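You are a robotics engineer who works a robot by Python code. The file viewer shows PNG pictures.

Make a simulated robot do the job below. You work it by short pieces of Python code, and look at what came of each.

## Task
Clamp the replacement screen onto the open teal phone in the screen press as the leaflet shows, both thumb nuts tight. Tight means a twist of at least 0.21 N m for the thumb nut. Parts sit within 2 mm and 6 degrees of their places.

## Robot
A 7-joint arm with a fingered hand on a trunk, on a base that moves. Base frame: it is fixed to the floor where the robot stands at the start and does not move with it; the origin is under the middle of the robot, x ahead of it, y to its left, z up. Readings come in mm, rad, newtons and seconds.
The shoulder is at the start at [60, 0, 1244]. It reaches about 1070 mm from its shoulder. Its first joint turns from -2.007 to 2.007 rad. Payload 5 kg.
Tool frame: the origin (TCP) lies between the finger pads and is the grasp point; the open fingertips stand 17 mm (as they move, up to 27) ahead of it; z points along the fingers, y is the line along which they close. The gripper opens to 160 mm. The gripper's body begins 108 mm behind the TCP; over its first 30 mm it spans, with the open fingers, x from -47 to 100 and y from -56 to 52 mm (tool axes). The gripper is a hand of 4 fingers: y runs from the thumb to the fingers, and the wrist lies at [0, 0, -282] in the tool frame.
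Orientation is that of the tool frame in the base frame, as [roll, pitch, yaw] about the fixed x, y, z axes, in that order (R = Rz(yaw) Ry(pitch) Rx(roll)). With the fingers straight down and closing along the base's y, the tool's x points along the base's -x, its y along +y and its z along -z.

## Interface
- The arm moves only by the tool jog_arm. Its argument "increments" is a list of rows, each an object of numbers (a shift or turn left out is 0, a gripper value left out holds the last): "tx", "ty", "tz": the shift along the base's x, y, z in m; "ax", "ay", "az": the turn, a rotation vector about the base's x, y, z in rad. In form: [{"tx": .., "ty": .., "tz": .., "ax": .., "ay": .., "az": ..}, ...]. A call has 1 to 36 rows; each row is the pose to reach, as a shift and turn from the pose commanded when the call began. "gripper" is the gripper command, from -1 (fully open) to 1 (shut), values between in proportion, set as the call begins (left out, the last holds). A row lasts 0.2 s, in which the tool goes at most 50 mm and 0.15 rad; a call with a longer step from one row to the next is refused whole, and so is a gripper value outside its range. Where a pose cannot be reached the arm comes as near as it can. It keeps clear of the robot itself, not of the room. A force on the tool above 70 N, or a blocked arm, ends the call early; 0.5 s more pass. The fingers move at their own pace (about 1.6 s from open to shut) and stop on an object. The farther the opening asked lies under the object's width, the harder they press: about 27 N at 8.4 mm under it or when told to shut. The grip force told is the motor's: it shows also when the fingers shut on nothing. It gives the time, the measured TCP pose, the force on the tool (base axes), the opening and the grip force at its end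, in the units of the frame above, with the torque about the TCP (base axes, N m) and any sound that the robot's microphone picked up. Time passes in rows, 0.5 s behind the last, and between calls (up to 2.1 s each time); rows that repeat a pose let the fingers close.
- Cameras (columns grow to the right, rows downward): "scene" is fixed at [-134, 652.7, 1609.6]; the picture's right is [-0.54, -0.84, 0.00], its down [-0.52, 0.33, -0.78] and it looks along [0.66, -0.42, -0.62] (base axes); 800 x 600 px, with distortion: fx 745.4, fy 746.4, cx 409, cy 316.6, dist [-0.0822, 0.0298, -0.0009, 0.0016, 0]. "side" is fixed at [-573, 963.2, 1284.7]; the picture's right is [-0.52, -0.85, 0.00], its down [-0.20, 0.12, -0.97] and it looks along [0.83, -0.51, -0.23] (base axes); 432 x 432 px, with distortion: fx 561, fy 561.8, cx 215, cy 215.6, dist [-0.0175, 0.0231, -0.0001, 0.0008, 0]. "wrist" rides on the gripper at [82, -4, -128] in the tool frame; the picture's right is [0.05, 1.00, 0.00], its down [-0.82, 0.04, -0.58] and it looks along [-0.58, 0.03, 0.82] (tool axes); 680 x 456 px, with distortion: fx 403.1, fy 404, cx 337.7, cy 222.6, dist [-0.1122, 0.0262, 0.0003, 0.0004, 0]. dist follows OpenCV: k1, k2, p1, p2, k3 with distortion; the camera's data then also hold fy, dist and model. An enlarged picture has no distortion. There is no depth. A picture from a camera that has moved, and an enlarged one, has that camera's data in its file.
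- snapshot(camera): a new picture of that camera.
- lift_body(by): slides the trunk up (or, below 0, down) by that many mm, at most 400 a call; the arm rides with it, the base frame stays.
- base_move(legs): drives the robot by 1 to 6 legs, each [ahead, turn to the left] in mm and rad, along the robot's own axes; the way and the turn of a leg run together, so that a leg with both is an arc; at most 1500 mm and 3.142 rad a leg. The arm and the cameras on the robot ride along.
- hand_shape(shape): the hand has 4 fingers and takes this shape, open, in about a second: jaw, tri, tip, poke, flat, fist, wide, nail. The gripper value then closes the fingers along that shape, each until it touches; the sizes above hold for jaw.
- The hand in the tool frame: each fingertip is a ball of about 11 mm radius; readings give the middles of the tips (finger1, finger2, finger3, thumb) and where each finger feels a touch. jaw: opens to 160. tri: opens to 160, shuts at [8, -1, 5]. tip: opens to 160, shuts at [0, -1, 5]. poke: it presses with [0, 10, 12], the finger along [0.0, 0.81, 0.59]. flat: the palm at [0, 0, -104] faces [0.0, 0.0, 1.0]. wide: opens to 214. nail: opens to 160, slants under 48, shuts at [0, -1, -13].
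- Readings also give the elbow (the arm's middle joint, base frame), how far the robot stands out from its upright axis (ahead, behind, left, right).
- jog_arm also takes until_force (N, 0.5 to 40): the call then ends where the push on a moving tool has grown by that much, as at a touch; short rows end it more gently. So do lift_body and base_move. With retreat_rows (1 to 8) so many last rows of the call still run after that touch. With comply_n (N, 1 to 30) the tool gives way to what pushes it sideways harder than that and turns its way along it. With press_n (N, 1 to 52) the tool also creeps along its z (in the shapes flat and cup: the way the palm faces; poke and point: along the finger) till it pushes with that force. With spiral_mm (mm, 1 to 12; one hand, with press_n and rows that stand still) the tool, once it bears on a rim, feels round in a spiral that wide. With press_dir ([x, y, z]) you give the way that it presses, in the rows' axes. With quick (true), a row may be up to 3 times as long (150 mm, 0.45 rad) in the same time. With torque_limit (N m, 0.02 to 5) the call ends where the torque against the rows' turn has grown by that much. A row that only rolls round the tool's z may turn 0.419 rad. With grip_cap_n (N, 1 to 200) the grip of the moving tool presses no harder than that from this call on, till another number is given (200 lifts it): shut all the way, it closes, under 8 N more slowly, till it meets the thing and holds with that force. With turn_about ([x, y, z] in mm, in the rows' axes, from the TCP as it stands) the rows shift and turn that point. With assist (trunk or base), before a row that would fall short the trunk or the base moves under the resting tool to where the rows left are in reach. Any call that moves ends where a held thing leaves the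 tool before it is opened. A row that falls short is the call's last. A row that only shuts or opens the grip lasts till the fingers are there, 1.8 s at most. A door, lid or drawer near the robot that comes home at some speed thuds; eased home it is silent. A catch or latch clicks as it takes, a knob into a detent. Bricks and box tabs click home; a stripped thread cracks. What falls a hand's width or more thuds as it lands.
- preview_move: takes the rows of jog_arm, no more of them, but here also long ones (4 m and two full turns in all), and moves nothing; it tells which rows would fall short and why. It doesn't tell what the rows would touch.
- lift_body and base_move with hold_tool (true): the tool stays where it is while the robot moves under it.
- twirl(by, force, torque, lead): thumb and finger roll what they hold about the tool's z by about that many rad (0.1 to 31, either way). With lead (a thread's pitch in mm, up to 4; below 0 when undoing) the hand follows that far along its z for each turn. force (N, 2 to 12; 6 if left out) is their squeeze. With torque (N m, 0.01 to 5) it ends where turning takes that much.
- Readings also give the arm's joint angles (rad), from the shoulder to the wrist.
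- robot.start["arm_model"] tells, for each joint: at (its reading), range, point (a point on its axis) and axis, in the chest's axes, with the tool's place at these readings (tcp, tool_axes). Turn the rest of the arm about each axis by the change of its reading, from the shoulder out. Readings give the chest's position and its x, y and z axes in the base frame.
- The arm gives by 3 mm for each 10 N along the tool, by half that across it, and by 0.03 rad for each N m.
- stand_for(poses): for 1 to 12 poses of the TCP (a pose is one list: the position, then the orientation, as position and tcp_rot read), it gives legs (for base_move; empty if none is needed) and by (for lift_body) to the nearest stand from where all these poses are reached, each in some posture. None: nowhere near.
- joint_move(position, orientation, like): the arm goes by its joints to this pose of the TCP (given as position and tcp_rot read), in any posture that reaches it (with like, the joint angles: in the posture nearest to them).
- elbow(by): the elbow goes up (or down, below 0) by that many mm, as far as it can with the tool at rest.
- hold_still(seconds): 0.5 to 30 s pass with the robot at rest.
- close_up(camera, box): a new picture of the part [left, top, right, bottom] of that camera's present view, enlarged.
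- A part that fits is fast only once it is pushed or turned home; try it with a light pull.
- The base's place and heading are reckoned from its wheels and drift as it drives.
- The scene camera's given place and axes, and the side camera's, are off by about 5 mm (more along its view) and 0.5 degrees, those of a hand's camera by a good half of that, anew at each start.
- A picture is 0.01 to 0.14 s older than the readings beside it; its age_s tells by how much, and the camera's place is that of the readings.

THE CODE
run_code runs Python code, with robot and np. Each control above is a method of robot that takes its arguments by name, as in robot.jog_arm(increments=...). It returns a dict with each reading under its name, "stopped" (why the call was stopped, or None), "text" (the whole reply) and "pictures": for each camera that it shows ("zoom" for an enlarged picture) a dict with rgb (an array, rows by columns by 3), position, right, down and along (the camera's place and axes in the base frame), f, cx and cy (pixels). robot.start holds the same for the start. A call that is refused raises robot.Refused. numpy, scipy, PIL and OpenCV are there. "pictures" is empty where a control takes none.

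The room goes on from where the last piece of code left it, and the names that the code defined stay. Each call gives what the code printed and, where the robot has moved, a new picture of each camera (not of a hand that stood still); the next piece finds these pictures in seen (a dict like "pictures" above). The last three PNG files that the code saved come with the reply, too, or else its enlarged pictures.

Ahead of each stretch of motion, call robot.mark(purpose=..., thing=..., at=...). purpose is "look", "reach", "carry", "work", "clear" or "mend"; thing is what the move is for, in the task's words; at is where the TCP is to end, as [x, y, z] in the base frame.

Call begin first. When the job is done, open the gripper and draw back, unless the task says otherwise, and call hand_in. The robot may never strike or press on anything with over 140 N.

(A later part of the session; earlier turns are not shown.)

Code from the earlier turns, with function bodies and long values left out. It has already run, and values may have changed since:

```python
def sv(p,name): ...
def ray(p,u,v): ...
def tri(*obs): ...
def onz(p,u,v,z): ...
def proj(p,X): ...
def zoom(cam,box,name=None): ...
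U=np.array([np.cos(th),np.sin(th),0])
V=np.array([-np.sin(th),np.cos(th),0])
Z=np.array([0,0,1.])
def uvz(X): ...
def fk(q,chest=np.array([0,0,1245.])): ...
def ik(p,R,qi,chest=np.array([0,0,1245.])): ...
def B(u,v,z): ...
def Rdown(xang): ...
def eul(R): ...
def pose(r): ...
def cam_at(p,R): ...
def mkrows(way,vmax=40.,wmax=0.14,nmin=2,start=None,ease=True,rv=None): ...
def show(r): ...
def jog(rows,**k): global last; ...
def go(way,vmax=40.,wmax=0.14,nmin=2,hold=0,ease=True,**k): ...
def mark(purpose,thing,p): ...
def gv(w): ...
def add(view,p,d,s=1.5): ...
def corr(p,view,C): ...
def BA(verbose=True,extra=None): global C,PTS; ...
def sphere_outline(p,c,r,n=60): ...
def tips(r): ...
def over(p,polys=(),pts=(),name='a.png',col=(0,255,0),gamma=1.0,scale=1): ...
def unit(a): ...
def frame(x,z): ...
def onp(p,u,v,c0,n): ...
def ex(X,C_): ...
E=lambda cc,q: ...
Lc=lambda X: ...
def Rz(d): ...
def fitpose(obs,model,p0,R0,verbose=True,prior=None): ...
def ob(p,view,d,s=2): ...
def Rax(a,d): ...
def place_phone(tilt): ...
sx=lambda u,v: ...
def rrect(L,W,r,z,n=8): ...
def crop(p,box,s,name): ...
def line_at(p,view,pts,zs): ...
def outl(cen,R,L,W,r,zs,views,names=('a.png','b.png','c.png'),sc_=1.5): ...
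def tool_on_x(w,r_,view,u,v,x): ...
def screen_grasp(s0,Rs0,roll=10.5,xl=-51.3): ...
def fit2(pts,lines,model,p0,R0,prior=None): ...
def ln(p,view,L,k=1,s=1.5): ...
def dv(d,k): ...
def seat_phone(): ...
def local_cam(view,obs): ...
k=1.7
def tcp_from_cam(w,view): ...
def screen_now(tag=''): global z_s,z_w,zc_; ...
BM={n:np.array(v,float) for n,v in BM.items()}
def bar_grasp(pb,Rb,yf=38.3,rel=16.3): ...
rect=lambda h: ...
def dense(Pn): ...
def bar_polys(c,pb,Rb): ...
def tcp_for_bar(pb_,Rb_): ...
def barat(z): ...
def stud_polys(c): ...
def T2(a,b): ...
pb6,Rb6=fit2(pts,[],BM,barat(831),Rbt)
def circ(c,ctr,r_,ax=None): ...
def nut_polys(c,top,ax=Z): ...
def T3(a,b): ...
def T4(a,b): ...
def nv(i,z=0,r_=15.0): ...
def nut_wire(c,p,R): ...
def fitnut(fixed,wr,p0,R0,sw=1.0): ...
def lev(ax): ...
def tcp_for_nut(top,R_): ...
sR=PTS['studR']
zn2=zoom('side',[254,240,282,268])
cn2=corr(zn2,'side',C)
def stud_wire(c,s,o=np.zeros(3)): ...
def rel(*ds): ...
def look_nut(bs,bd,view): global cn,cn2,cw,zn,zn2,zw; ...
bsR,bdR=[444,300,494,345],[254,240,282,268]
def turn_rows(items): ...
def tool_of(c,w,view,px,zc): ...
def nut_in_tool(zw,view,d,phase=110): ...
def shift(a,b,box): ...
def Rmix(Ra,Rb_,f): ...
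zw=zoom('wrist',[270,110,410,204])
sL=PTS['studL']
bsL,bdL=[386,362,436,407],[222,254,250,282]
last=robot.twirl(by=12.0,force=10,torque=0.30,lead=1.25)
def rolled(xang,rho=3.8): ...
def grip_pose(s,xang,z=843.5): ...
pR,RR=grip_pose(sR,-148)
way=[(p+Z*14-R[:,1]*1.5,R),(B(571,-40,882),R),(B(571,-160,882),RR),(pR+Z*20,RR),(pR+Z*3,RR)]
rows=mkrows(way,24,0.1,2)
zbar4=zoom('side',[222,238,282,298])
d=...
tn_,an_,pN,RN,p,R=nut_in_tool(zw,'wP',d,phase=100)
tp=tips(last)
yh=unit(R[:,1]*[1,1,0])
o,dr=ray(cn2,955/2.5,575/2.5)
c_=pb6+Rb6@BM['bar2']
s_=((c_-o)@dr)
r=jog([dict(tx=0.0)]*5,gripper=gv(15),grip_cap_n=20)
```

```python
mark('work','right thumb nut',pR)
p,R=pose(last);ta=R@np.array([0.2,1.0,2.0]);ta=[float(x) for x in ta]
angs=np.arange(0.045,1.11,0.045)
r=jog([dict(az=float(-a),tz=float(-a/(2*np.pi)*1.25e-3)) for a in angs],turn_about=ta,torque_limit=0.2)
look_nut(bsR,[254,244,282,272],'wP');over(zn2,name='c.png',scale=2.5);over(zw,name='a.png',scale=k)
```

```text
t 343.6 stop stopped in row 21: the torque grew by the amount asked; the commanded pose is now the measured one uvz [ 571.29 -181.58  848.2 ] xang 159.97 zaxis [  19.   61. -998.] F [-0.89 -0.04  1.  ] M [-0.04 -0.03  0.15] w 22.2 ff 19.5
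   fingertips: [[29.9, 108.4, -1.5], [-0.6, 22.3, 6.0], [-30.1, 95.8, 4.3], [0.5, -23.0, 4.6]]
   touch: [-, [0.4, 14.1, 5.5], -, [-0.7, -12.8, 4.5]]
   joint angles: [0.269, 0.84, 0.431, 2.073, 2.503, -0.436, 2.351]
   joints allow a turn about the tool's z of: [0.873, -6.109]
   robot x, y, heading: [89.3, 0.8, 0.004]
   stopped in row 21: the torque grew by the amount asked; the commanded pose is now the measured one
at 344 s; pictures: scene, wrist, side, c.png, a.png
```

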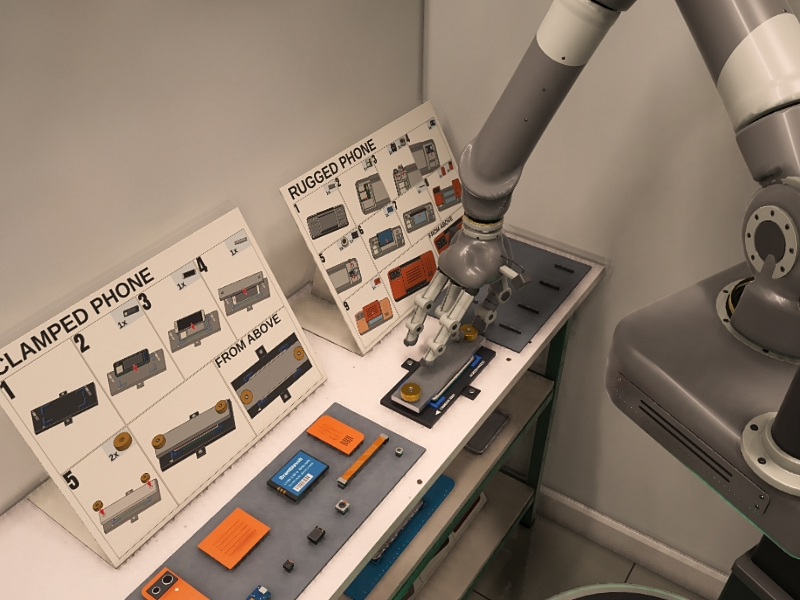

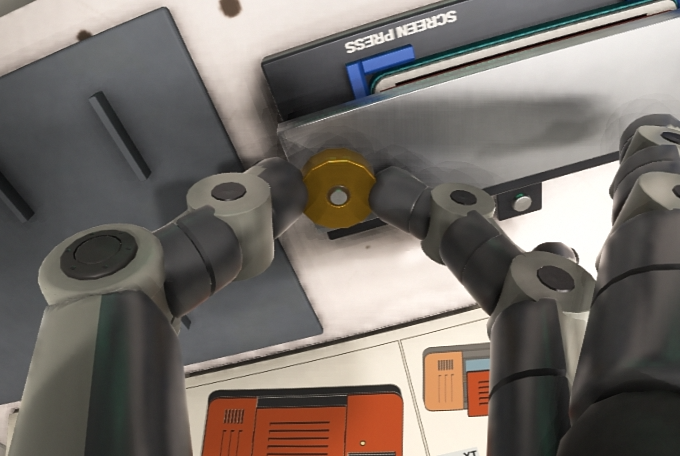

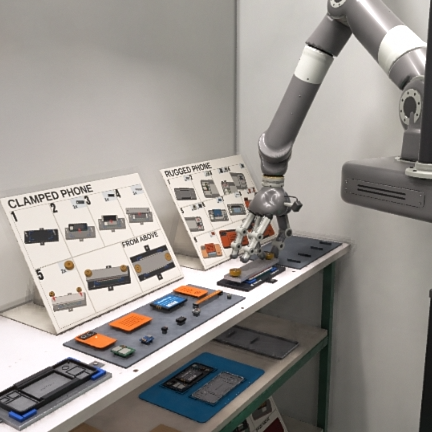

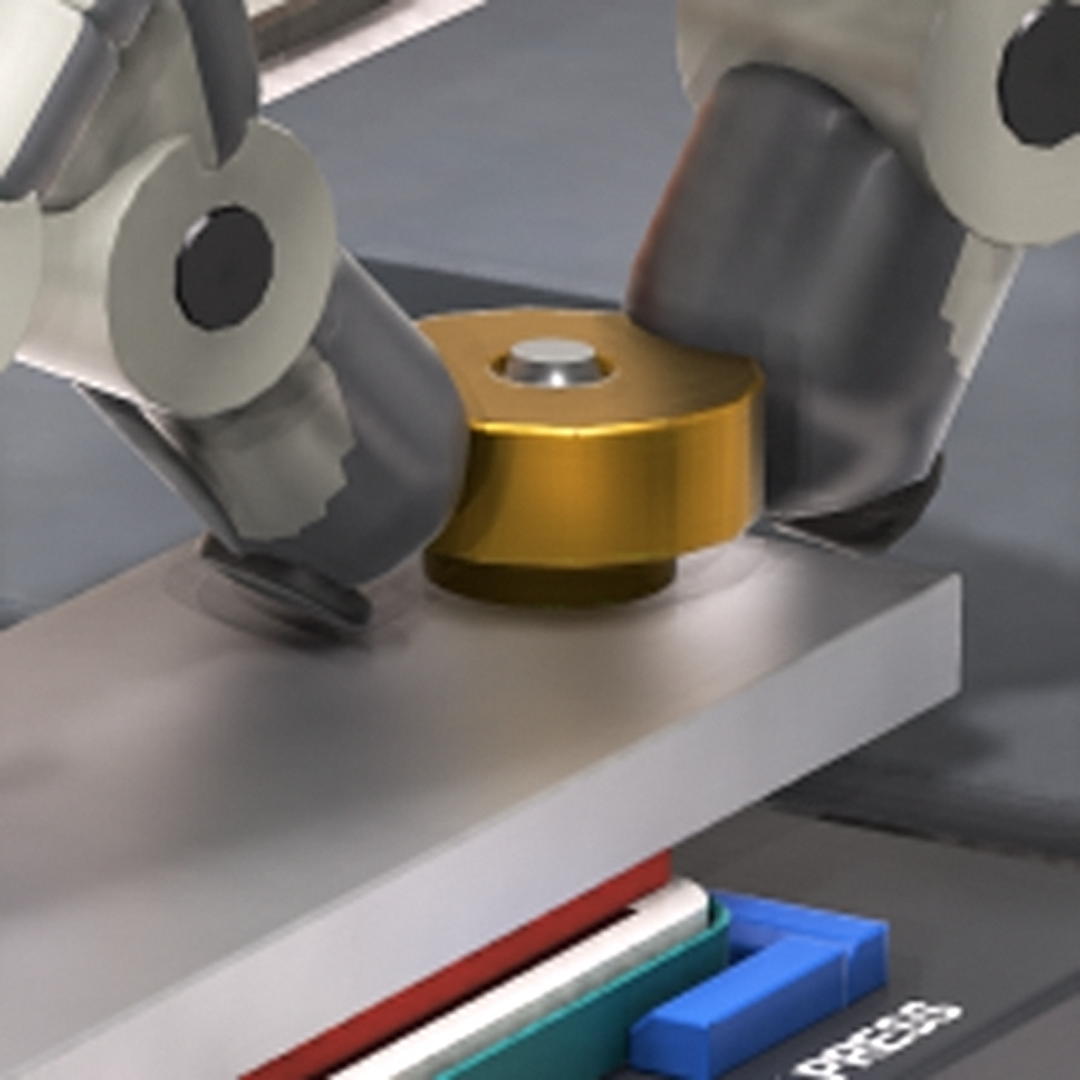

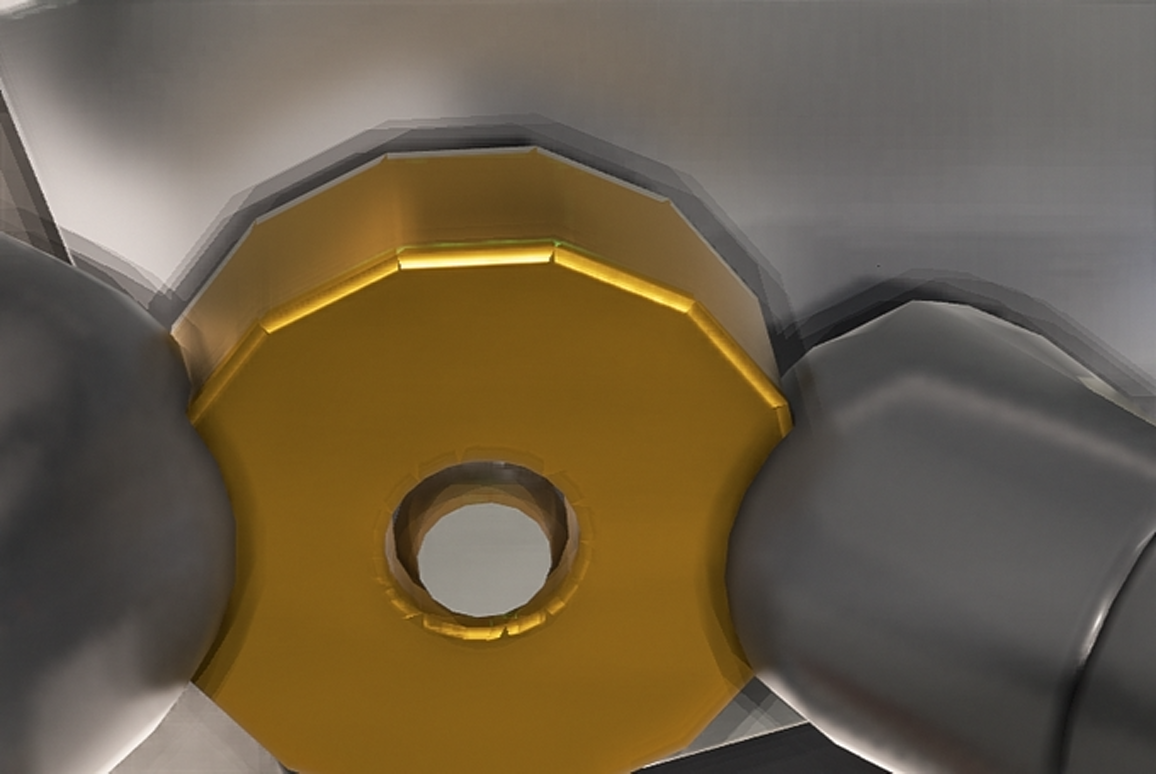

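```python
p,R=pose(last);ta=[float(x) for x in R@np.array([0.2,1.1,2.0])]
angs=np.arange(0.022,0.36,0.022)
r=jog([dict(az=float(-a)) for a in angs],turn_about=ta,torque_limit=0.15)
print(r['text'])
look_nut(bsR,[254,244,282,272],'wP');over(zn2,name='c.png',scale=2.5);over(zw,name='a.png',scale=k)
```

```text
t 348.4 stop stopped in row 16: the torque grew by the amount asked; the commanded pose is now the measured one uvz [ 571.12 -181.72  848.2 ] xang 141.34 zaxis [  35.   43. -998.] F [-1.27  0.35 -0.4 ] M [-0.04 -0.04  0.24] w 22.0 ff 19.7
   fingertips: [[29.9, 108.4, -1.5], [-0.6, 22.3, 6.0], [-30.1, 95.8, 4.3], [0.5, -23.0, 4.6]]
   touch: [-, [0.2, 14.3, 5.2], -, [0.9, -15.2, 6.0]]
   joint angles: [0.175, 0.806, 0.328, 2.093, 2.597, -0.358, 2.578]
   joints allow a turn about the tool's z of: [0.524, -6.283]
   robot x, y, heading: [89.3, 0.8, 0.004]
   stopped in row 16: the torque grew by the amount asked; the commanded pose is now the measured one
time_s: 348.4
position: [595.3, 69.4, 848.2]
tcp_rot: [3.086, 0.001, 2.891]
force: [-1.3, -0.2, -0.4]
moment: [-0.04, -0.04, 0.24]
gripper_width: 22.0
finger_force: 19.7
shape: tip
fingertips: [[29.9, 108.4, -1.5], [-0.6, 22.3, 6.0], [-30.1, 95.8, 4.3], [0.5, -23.0, 4.6]]
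touch: [-, [0.2, 14.3, 5.2], -, [0.9, -15.2, 6.0]]
joint angles: [0.175, 0.806, 0.328, 2.093, 2.597, -0.358, 2.578]
elbow: [451.6, -42.6, 1485.3]
joints allow a turn about the tool's z of: [0.524, -6.283]
trunk travel left (down, up): [-855.0, 135.0]
robot x, y, heading: [89.3, 0.8, 0.004]
stands out: [572.0, 302.0, 345.0, 345.0]
chest position: [90.4, 0.5, 1247.1]
chest axes: [[1.0, 0.0013, 0.0], [-0.0013, 1.0, -0.0001], [0.0, 0.0001, 1.0]]
stopped in row 16: the torque grew by the amount asked; the commanded pose is now the measured one
at 348 s; pictures: scene, wrist, side, c.png, a.png
```

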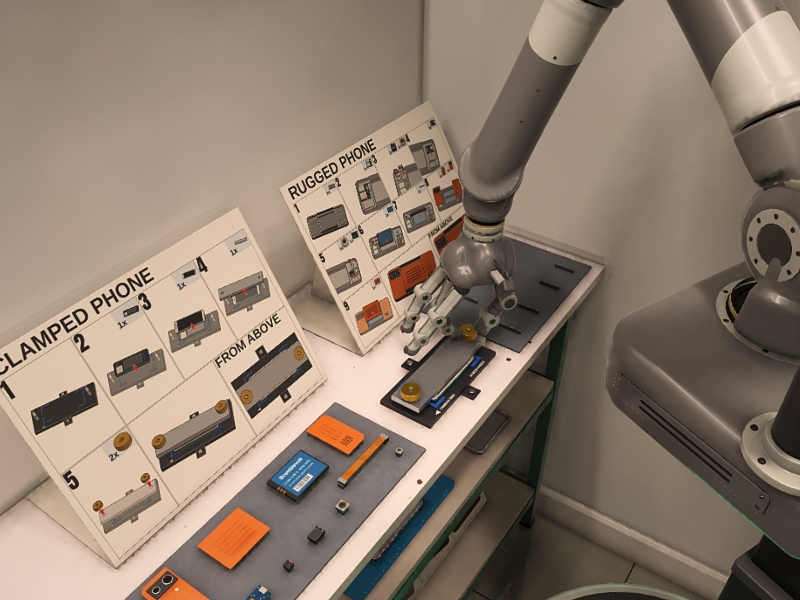

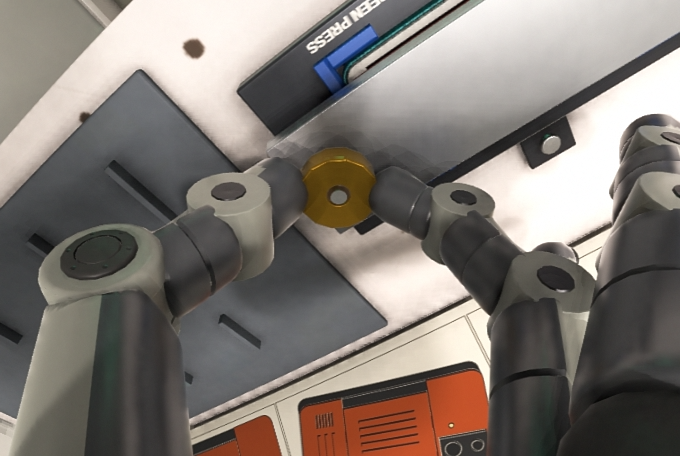

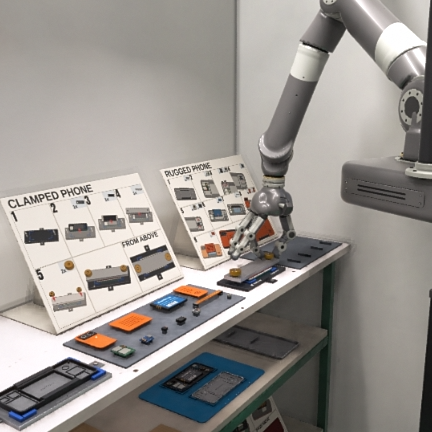

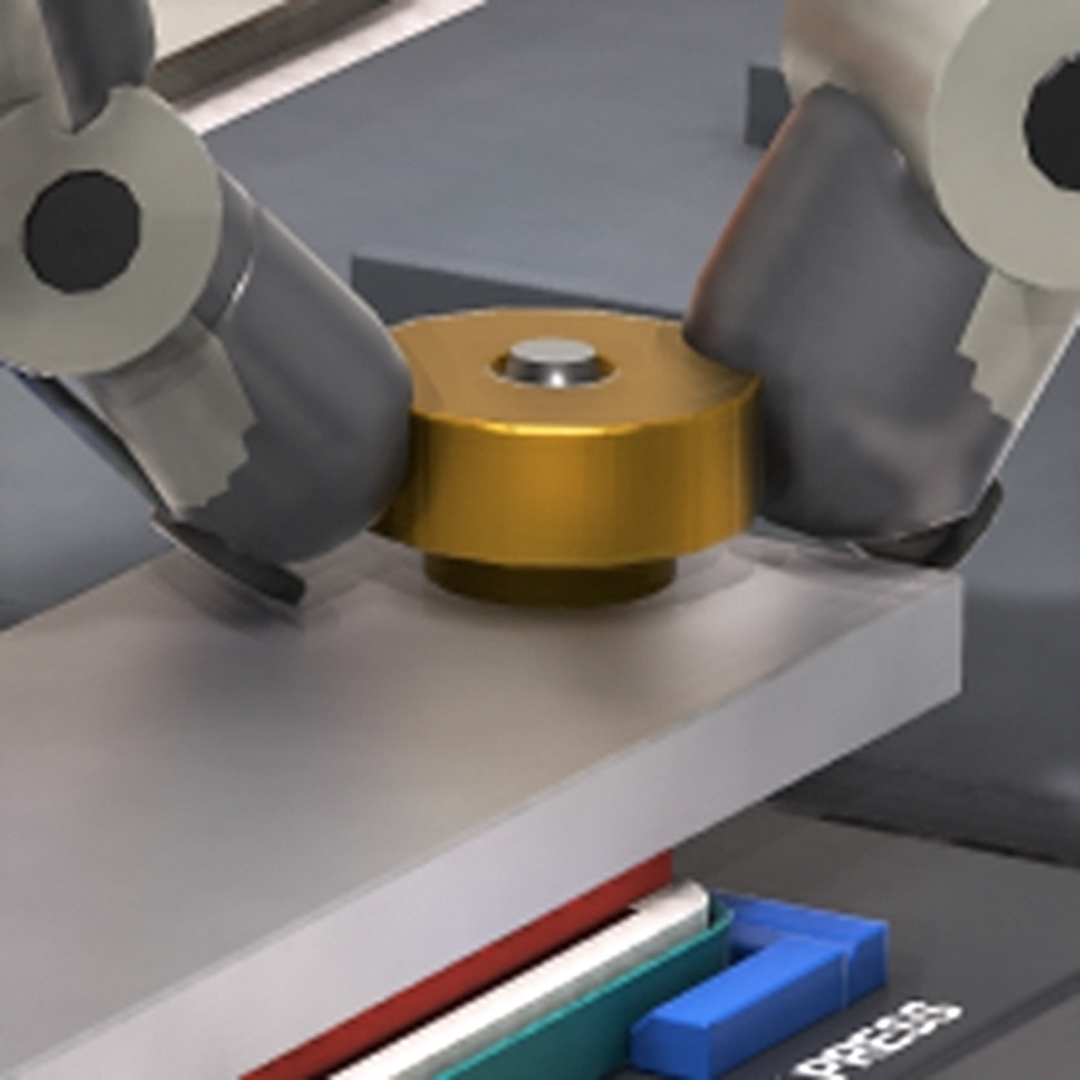

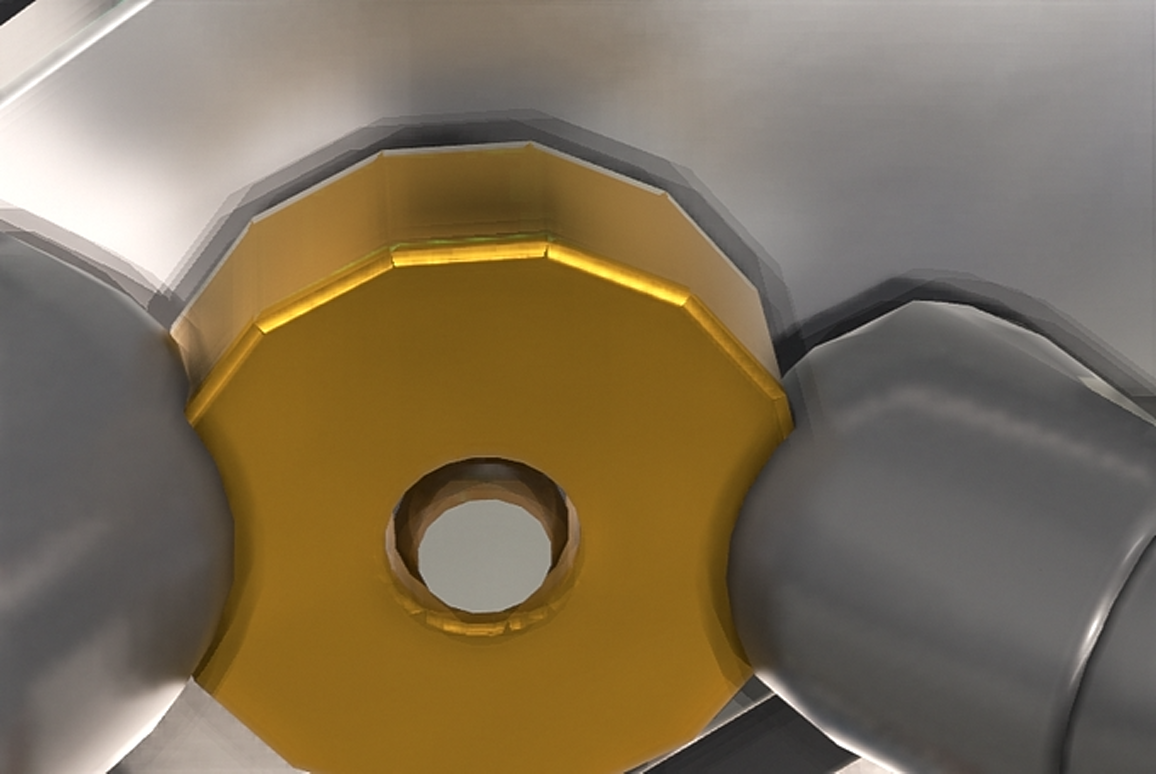

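```python
zsR1=zoom('side',[258,250,278,270])
p,R=pose(last);ta=[float(x) for x in R@np.array([0.2,1.1,2.0])]
r=jog([dict(az=a) for a in(0.0,0.05,0.19,0.33,0.47,0.61,0.75,0.85)],turn_about=ta,gripper=gv(35))
r=jog([dict(tx=0.0)]*5,gripper=gv(15),grip_cap_n=20)
zwa=zoom('wrist',[280,130,420,224]);ra=r
p,R=pose(last);ta=[float(x) for x in R@np.array([0.2,1.1,2.0])]
r=jog([dict(az=float(-a)) for a in np.arange(0.025,0.62,0.025)],turn_about=ta,torque_limit=0.29)
look_nut(bsR,[254,244,282,272],'wP');over(zn2,name='c.png',scale=2.5);over(zw,name='b.png',scale=k);over(zwa,name='a.png',scale=k)
```

```text
t 351.3 stop None uvz [ 572.33 -180.74  847.1 ] xang -170.12 zaxis [  -8.   54. -999.] F [0.01 0.76 1.3 ] M [-0.02 -0.01 -0.02] w 34.3 ff 0.0
   fingertips: [[29.8, 124.3, -14.9], [-0.1, 28.3, 5.8], [-30.3, 122.0, -12.0], [-0.5, -29.6, 3.9]]
   joint angles: [0.358, 0.89, 0.55, 2.049, 2.382, -0.559, 1.983]
   joints allow a turn about the tool's z of: [1.396, -5.585]
   robot x, y, heading: [89.3, 0.8, 0.004]
t 353.9 stop None uvz [ 572.25 -180.92  846.8 ] xang -170.23 zaxis [ -10.   54. -999.] F [-0.31 -0.19  0.4 ] M [-0.01  0.02 -0.02] w 23.6 ff 20.3
   mean force: [-0.24, 0.14, 0.27]
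   fingertips: [[30.3, 101.0, 1.9], [0.5, 21.4, 6.2], [-29.6, 105.7, 0.2], [0.2, -23.0, 3.3]]
   touch: [-, [0.0, 14.5, 4.7], -, [-0.3, -12.4, 4.8]]
   joint angles: [0.358, 0.89, 0.548, 2.049, 2.384, -0.559, 1.984]
   joints allow a turn about the tool's z of: [1.396, -5.585]
   robot x, y, heading: [89.3, 0.8, 0.004]
t 359.3 stop stopped in row 16: the torque grew by the amount asked; the commanded pose is now the measured one uvz [ 571.67 -182.19  847.7 ] xang 169.14 zaxis [   9.   58. -998.] F [-1.32 -0.5  -0.3 ] M [-0.02 -0.03  0.25] w 23.6 ff 20.1
   fingertips: [[30.1, 100.2, 3.1], [0.5, 21.4, 6.2], [-29.6, 105.7, 0.2], [0.2, -23.0, 3.3]]
   touch: [-, [-1.0, 14.7, 5.8], -, [0.0, -12.9, 3.8]]
   joint angles: [0.288, 0.852, 0.456, 2.065, 2.475, -0.466, 2.229]
   joints allow a turn about the tool's z of: [1.047, -5.934]
   robot x, y, heading: [89.3, 0.8, 0.004]
   stopped in row 16: the torque grew by the amount asked; the commanded pose is now the measured one
at 359 s; pictures: scene, wrist, side, c.png, b.png, a.png
```

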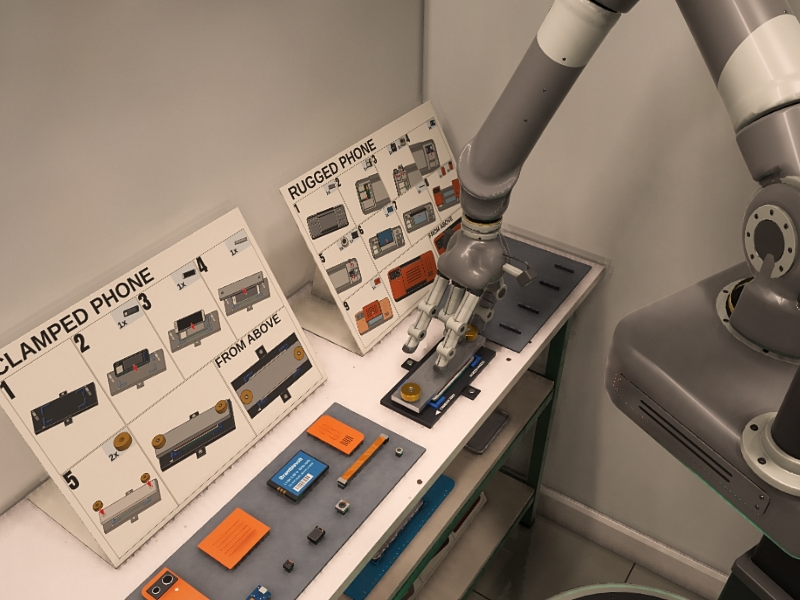

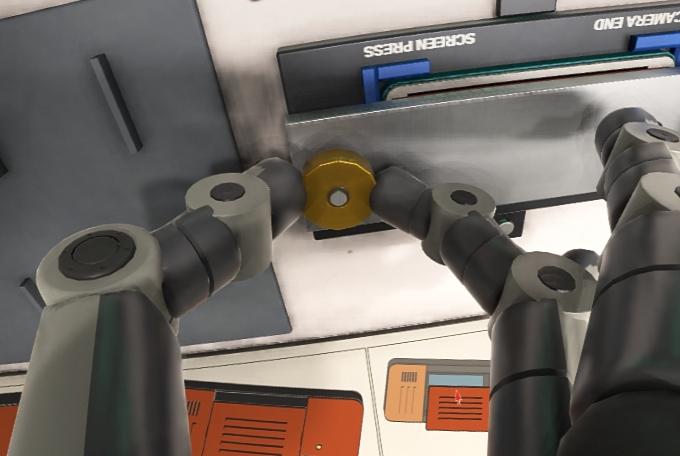

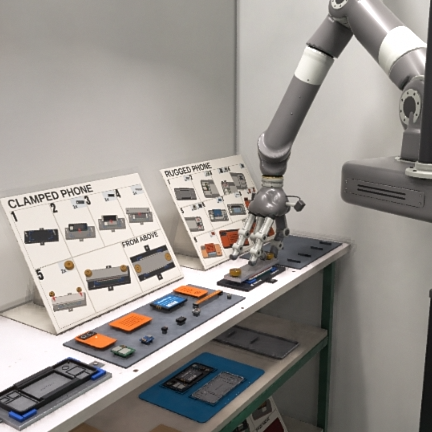

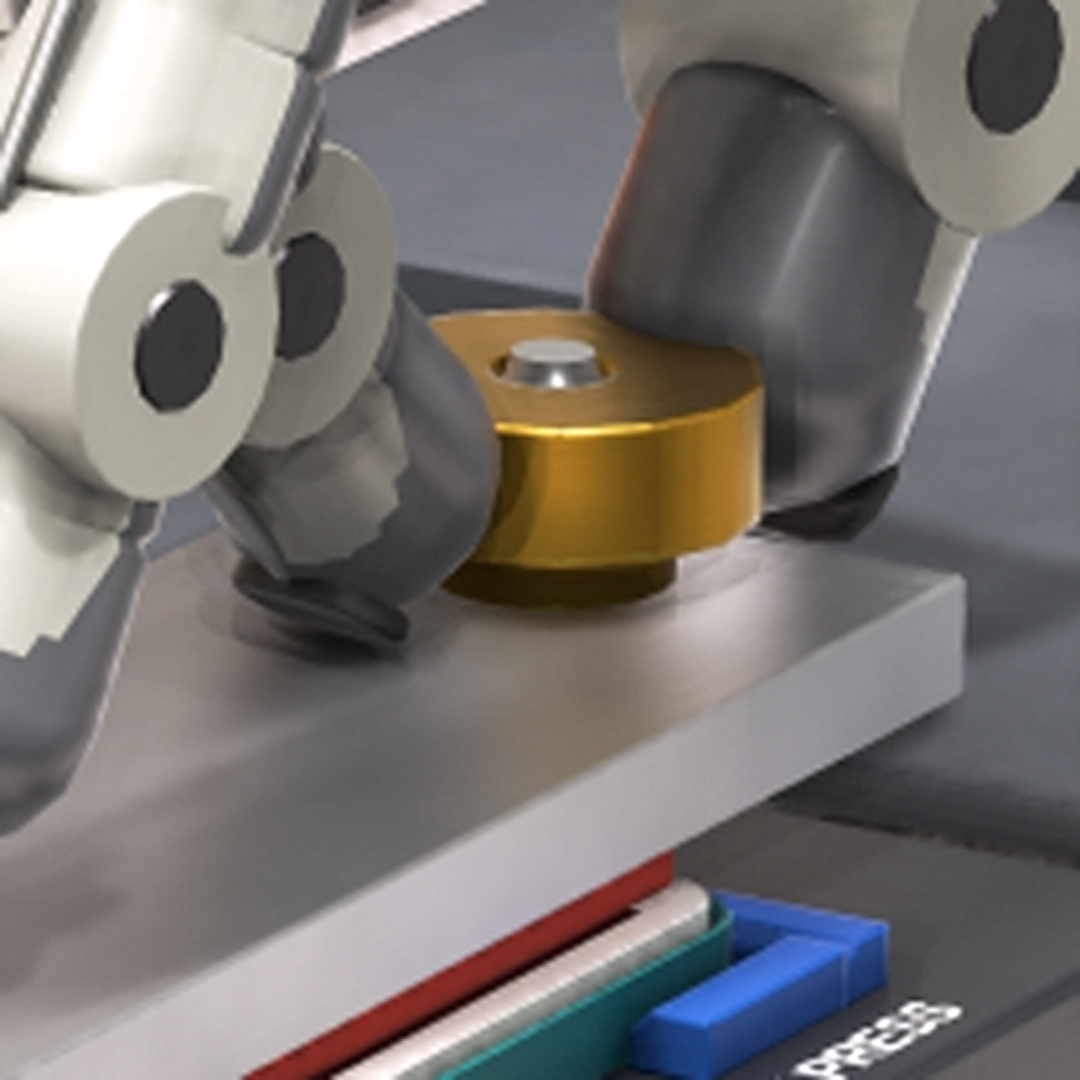

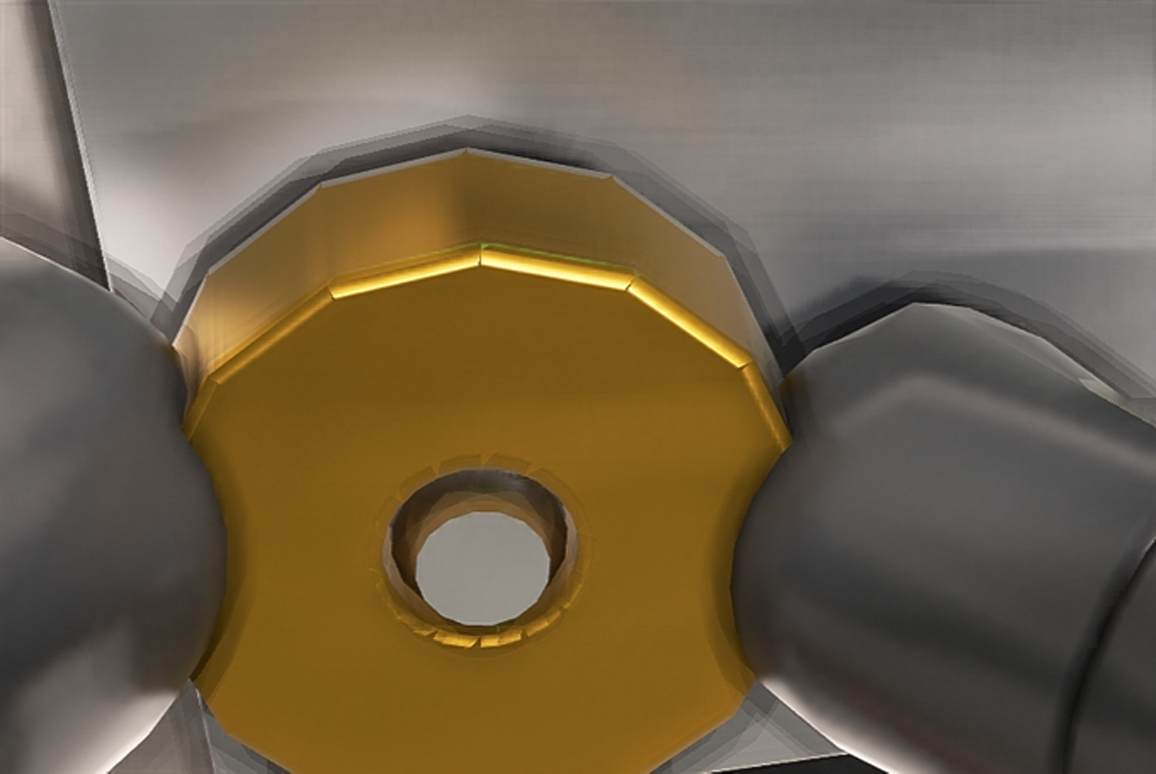

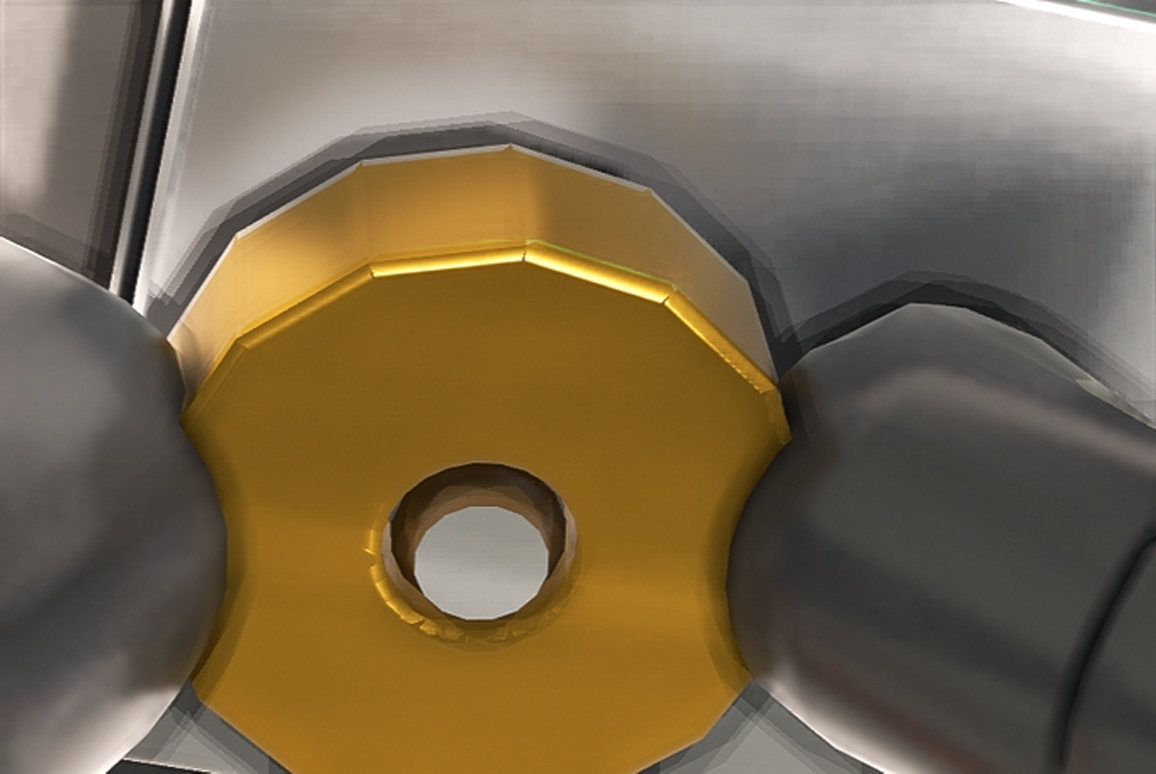

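```python
from scipy.interpolate import PchipInterpolator
p,R=pose(last);p=B(571.6,-181.6,847.7)
pL,RL=grip_pose(sL,22)
x0=169.14-360;x1=22
n=31
f=np.linspace(0,1,n+1)[1:]
pts_=np.array([p,p+Z*2,p+Z*16,p+Z*30+V*6,B(572,-100,884),B(572.5,-22,880),pL+Z*16,pL+Z*3.5])
fs=[0,0.04,0.13,0.22,0.5,0.78,0.9,1]
P_=PchipInterpolator(fs,pts_)(f)
g=np.clip((f-0.04)/0.92,0,1);wv=np.minimum(1,np.minimum((np.arange(n)+0.0)/3,(n-1-np.arange(n))/3));g=np.cumsum(wv)/wv.sum()
Rs=rolled(x0);rows=turn_rows([(P_[i]-p,rolled(x0+(x1-x0)*g[i])@Rs.T) for i in range(n)])
print(np.degrees(np.diff(g).max()*np.radians(x1-x0)),np.diff(g).max()*np.radians(x1-x0))
print(robot.preview_move(increments=rows)['text'])
mark('reach','left thumb nut',pL)
r=jog(rows+[rows[-1]],gripper=gv(40))
look_nut(bsL,[222,258,250,286],'wQ');over(zn2,name='c.png',scale=2.5);over(zw,name='a.png',scale=k)
```

```text
7.883703703703715 0.1375965868813013
would fall short: row 25, 26, 27, 28, 29, 30, 31 (row 25: joint 5, 7 at its end (1 is at the shoulder); short by 3.0 mm and 2.339 rad; another posture of the arm reaches the last pose; with assist the robot looks for a place from which the rows are in reach)
fingertips at the last pose, as now bent (base frame): [[619.0, 176.0, 854.0], [543.0, 208.0, 846.0], [582.0, 129.0, 857.0], [511.0, 240.0, 846.0]]
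t 365.8 stop None uvz [572.53 -12.62 850.8 ] xang 21.65 zaxis [  22.  -55. -998.] F [-0.55  0.25 -0.8 ] M [-0.03 -0.01  0.02] w 39.8 ff 0.1
   fingertips: [[30.2, 121.8, -12.0], [-0.1, 30.0, 5.4], [-29.7, 122.9, -13.2], [0.0, -32.4, 4.4]]
   joint angles: [0.365, 1.274, 1.089, 2.126, 1.89, -1.243, -0.323]
   joints allow a turn about the tool's z of: [4.363, -2.793]
   robot x, y, heading: [89.3, 0.8, 0.004]
at 366 s; pictures: scene, wrist, side, c.png, a.png
```

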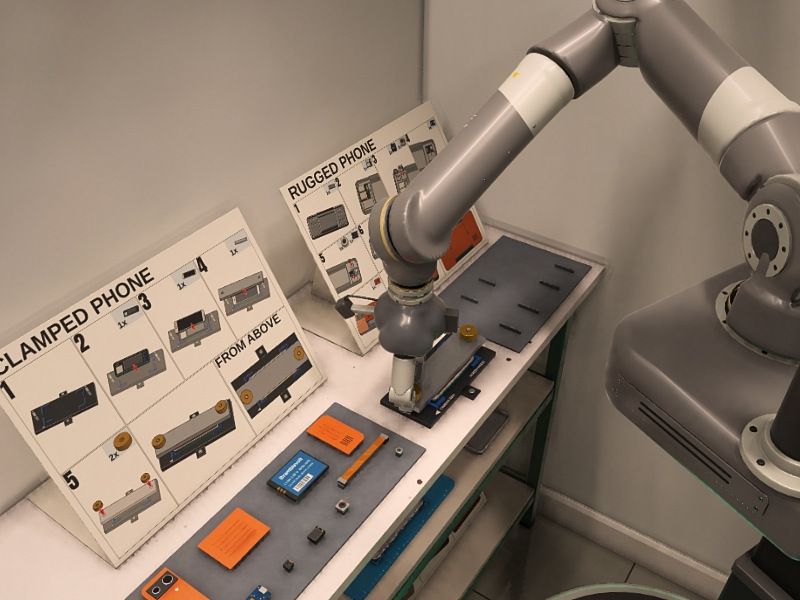

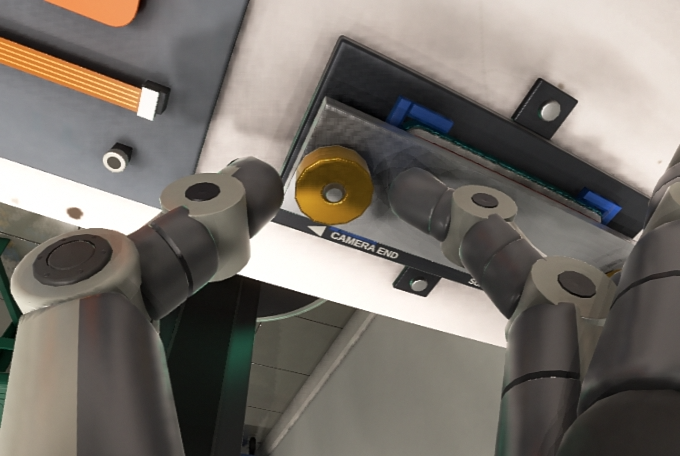

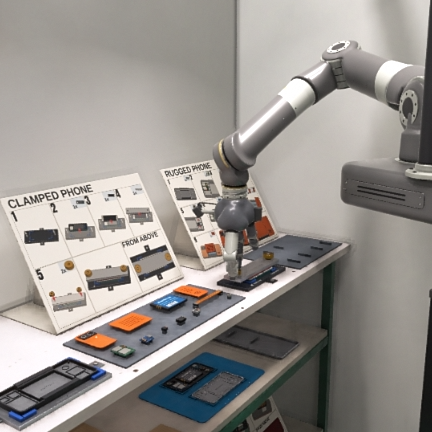

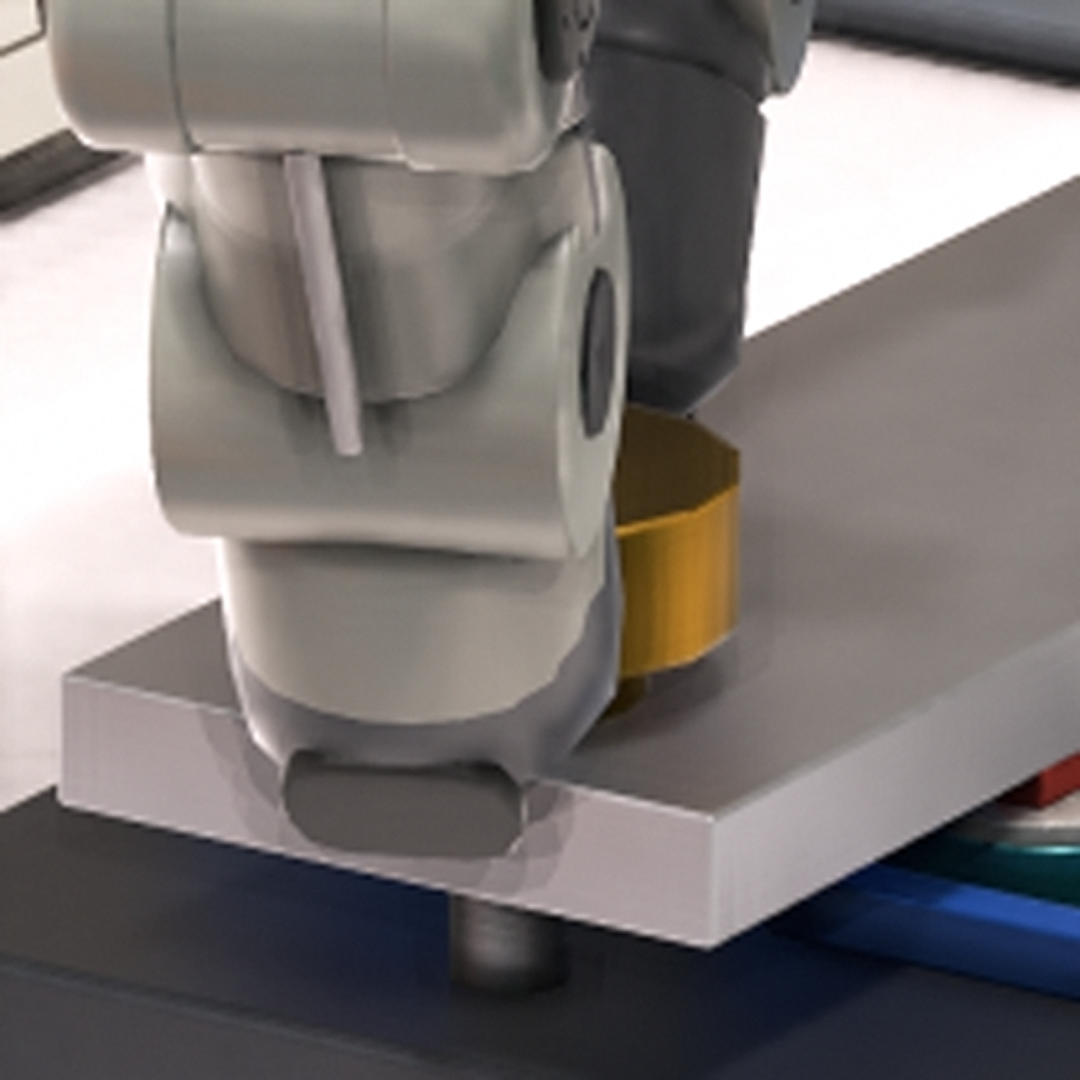

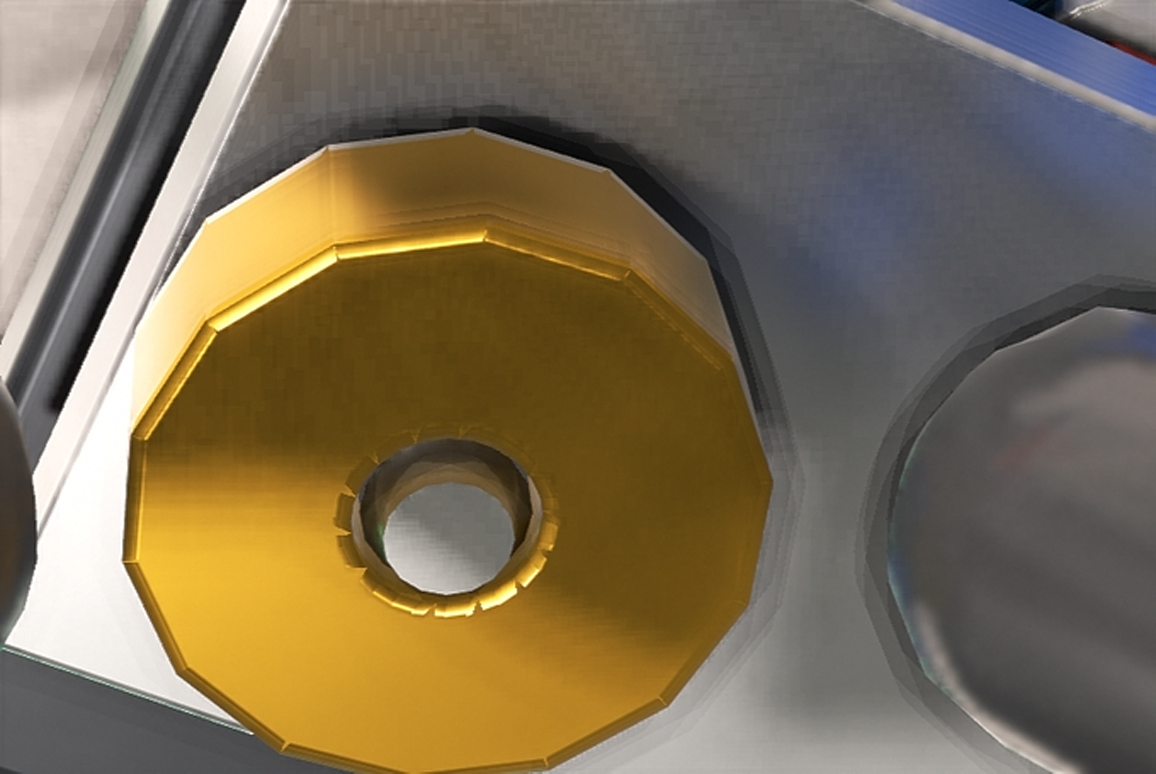

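```python
r=jog(rel((-0.45,-0.1,-2.0),(-0.75,-0.2,-3.5)),gripper=gv(35),until_force=2.0)
r=jog([dict(tx=0.0)]*5,gripper=gv(15),grip_cap_n=20)
zwa=zoom('wrist',[280,130,420,224]);ra=r
mark('work','left thumb nut',pL)
p,R=pose(last);ta=[float(x) for x in R@np.array([0.1,0.4,2.0])]
r=jog([dict(az=float(-a)) for a in np.arange(0.028,0.85,0.028)],turn_about=ta,torque_limit=0.29)
look_nut(bsL,[222,258,250,286],'wQ');over(zn2,name='c.png',scale=2.5);over(zw,name='b.png',scale=k);over(zwa,name='a.png',scale=k)
```

```text
t 366.7 stop None uvz [570.96 -12.46 847.6 ] xang 21.59 zaxis [  22.  -55. -998.] F [ 0.33 -0.48 -0.1 ] M [-0.01  0.    0.  ] w 32.8 ff 0.1
   fingertips: [[30.0, 124.9, -14.9], [-0.2, 26.6, 7.6], [-30.3, 121.7, -12.4], [0.2, -30.6, 4.4]]
   joint angles: [0.361, 1.278, 1.082, 2.128, 1.88, -1.239, -0.316]
   joints allow a turn about the tool's z of: [4.363, -2.793]
   robot x, y, heading: [89.3, 0.8, 0.004]
t 368.8 stop None uvz [570.77 -12.38 847.2 ] xang 21.42 zaxis [  23.  -55. -998.] F [-1.92 -0.12  0.2 ] M [-0.03  0.   -0.06] w 23.5 ff 20.4
   mean force: [-0.91, -0.35, -0.01]
   fingertips: [[30.0, 96.5, 2.9], [-0.1, 21.1, 6.1], [-30.2, 101.8, 1.8], [-0.4, -24.2, 3.8]]
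   touch: [-, [2.4, 15.0, 6.6], -, [-0.6, -14.7, 4.6]]
   joint angles: [0.361, 1.278, 1.08, 2.128, 1.878, -1.237, -0.314]
   joints allow a turn about the tool's z of: [4.363, -2.793]
   robot x, y, heading: [89.3, 0.8, 0.004]
t 374.9 stop stopped in row 17: the torque grew by the amount asked; the commanded pose is now the measured one uvz [571.3  -12.18 847.3 ] xang -3.39 zaxis [  -7.  -60. -998.] F [-0.48 -0.33  1.2 ] M [ 0.03 -0.01  0.26] w 22.9 ff 20.3
   fingertips: [[30.1, 95.2, 5.0], [-0.4, 20.4, 5.4], [-29.6, 94.3, 5.1], [-0.4, -24.2, 3.8]]
   touch: [-, [-0.9, 14.4, 4.5], -, [1.3, -13.9, 3.6]]
   joint angles: [0.321, 1.236, 1.044, 2.1, 1.937, -1.194, 0.072]
   joints allow a turn about the tool's z of: [3.84, -3.316]
   robot x, y, heading: [89.3, 0.8, 0.004]
   stopped in row 17: the torque grew by the amount asked; the commanded pose is now the measured one
at 375 s; pictures: scene, wrist, side, c.png, b.png, a.png
```

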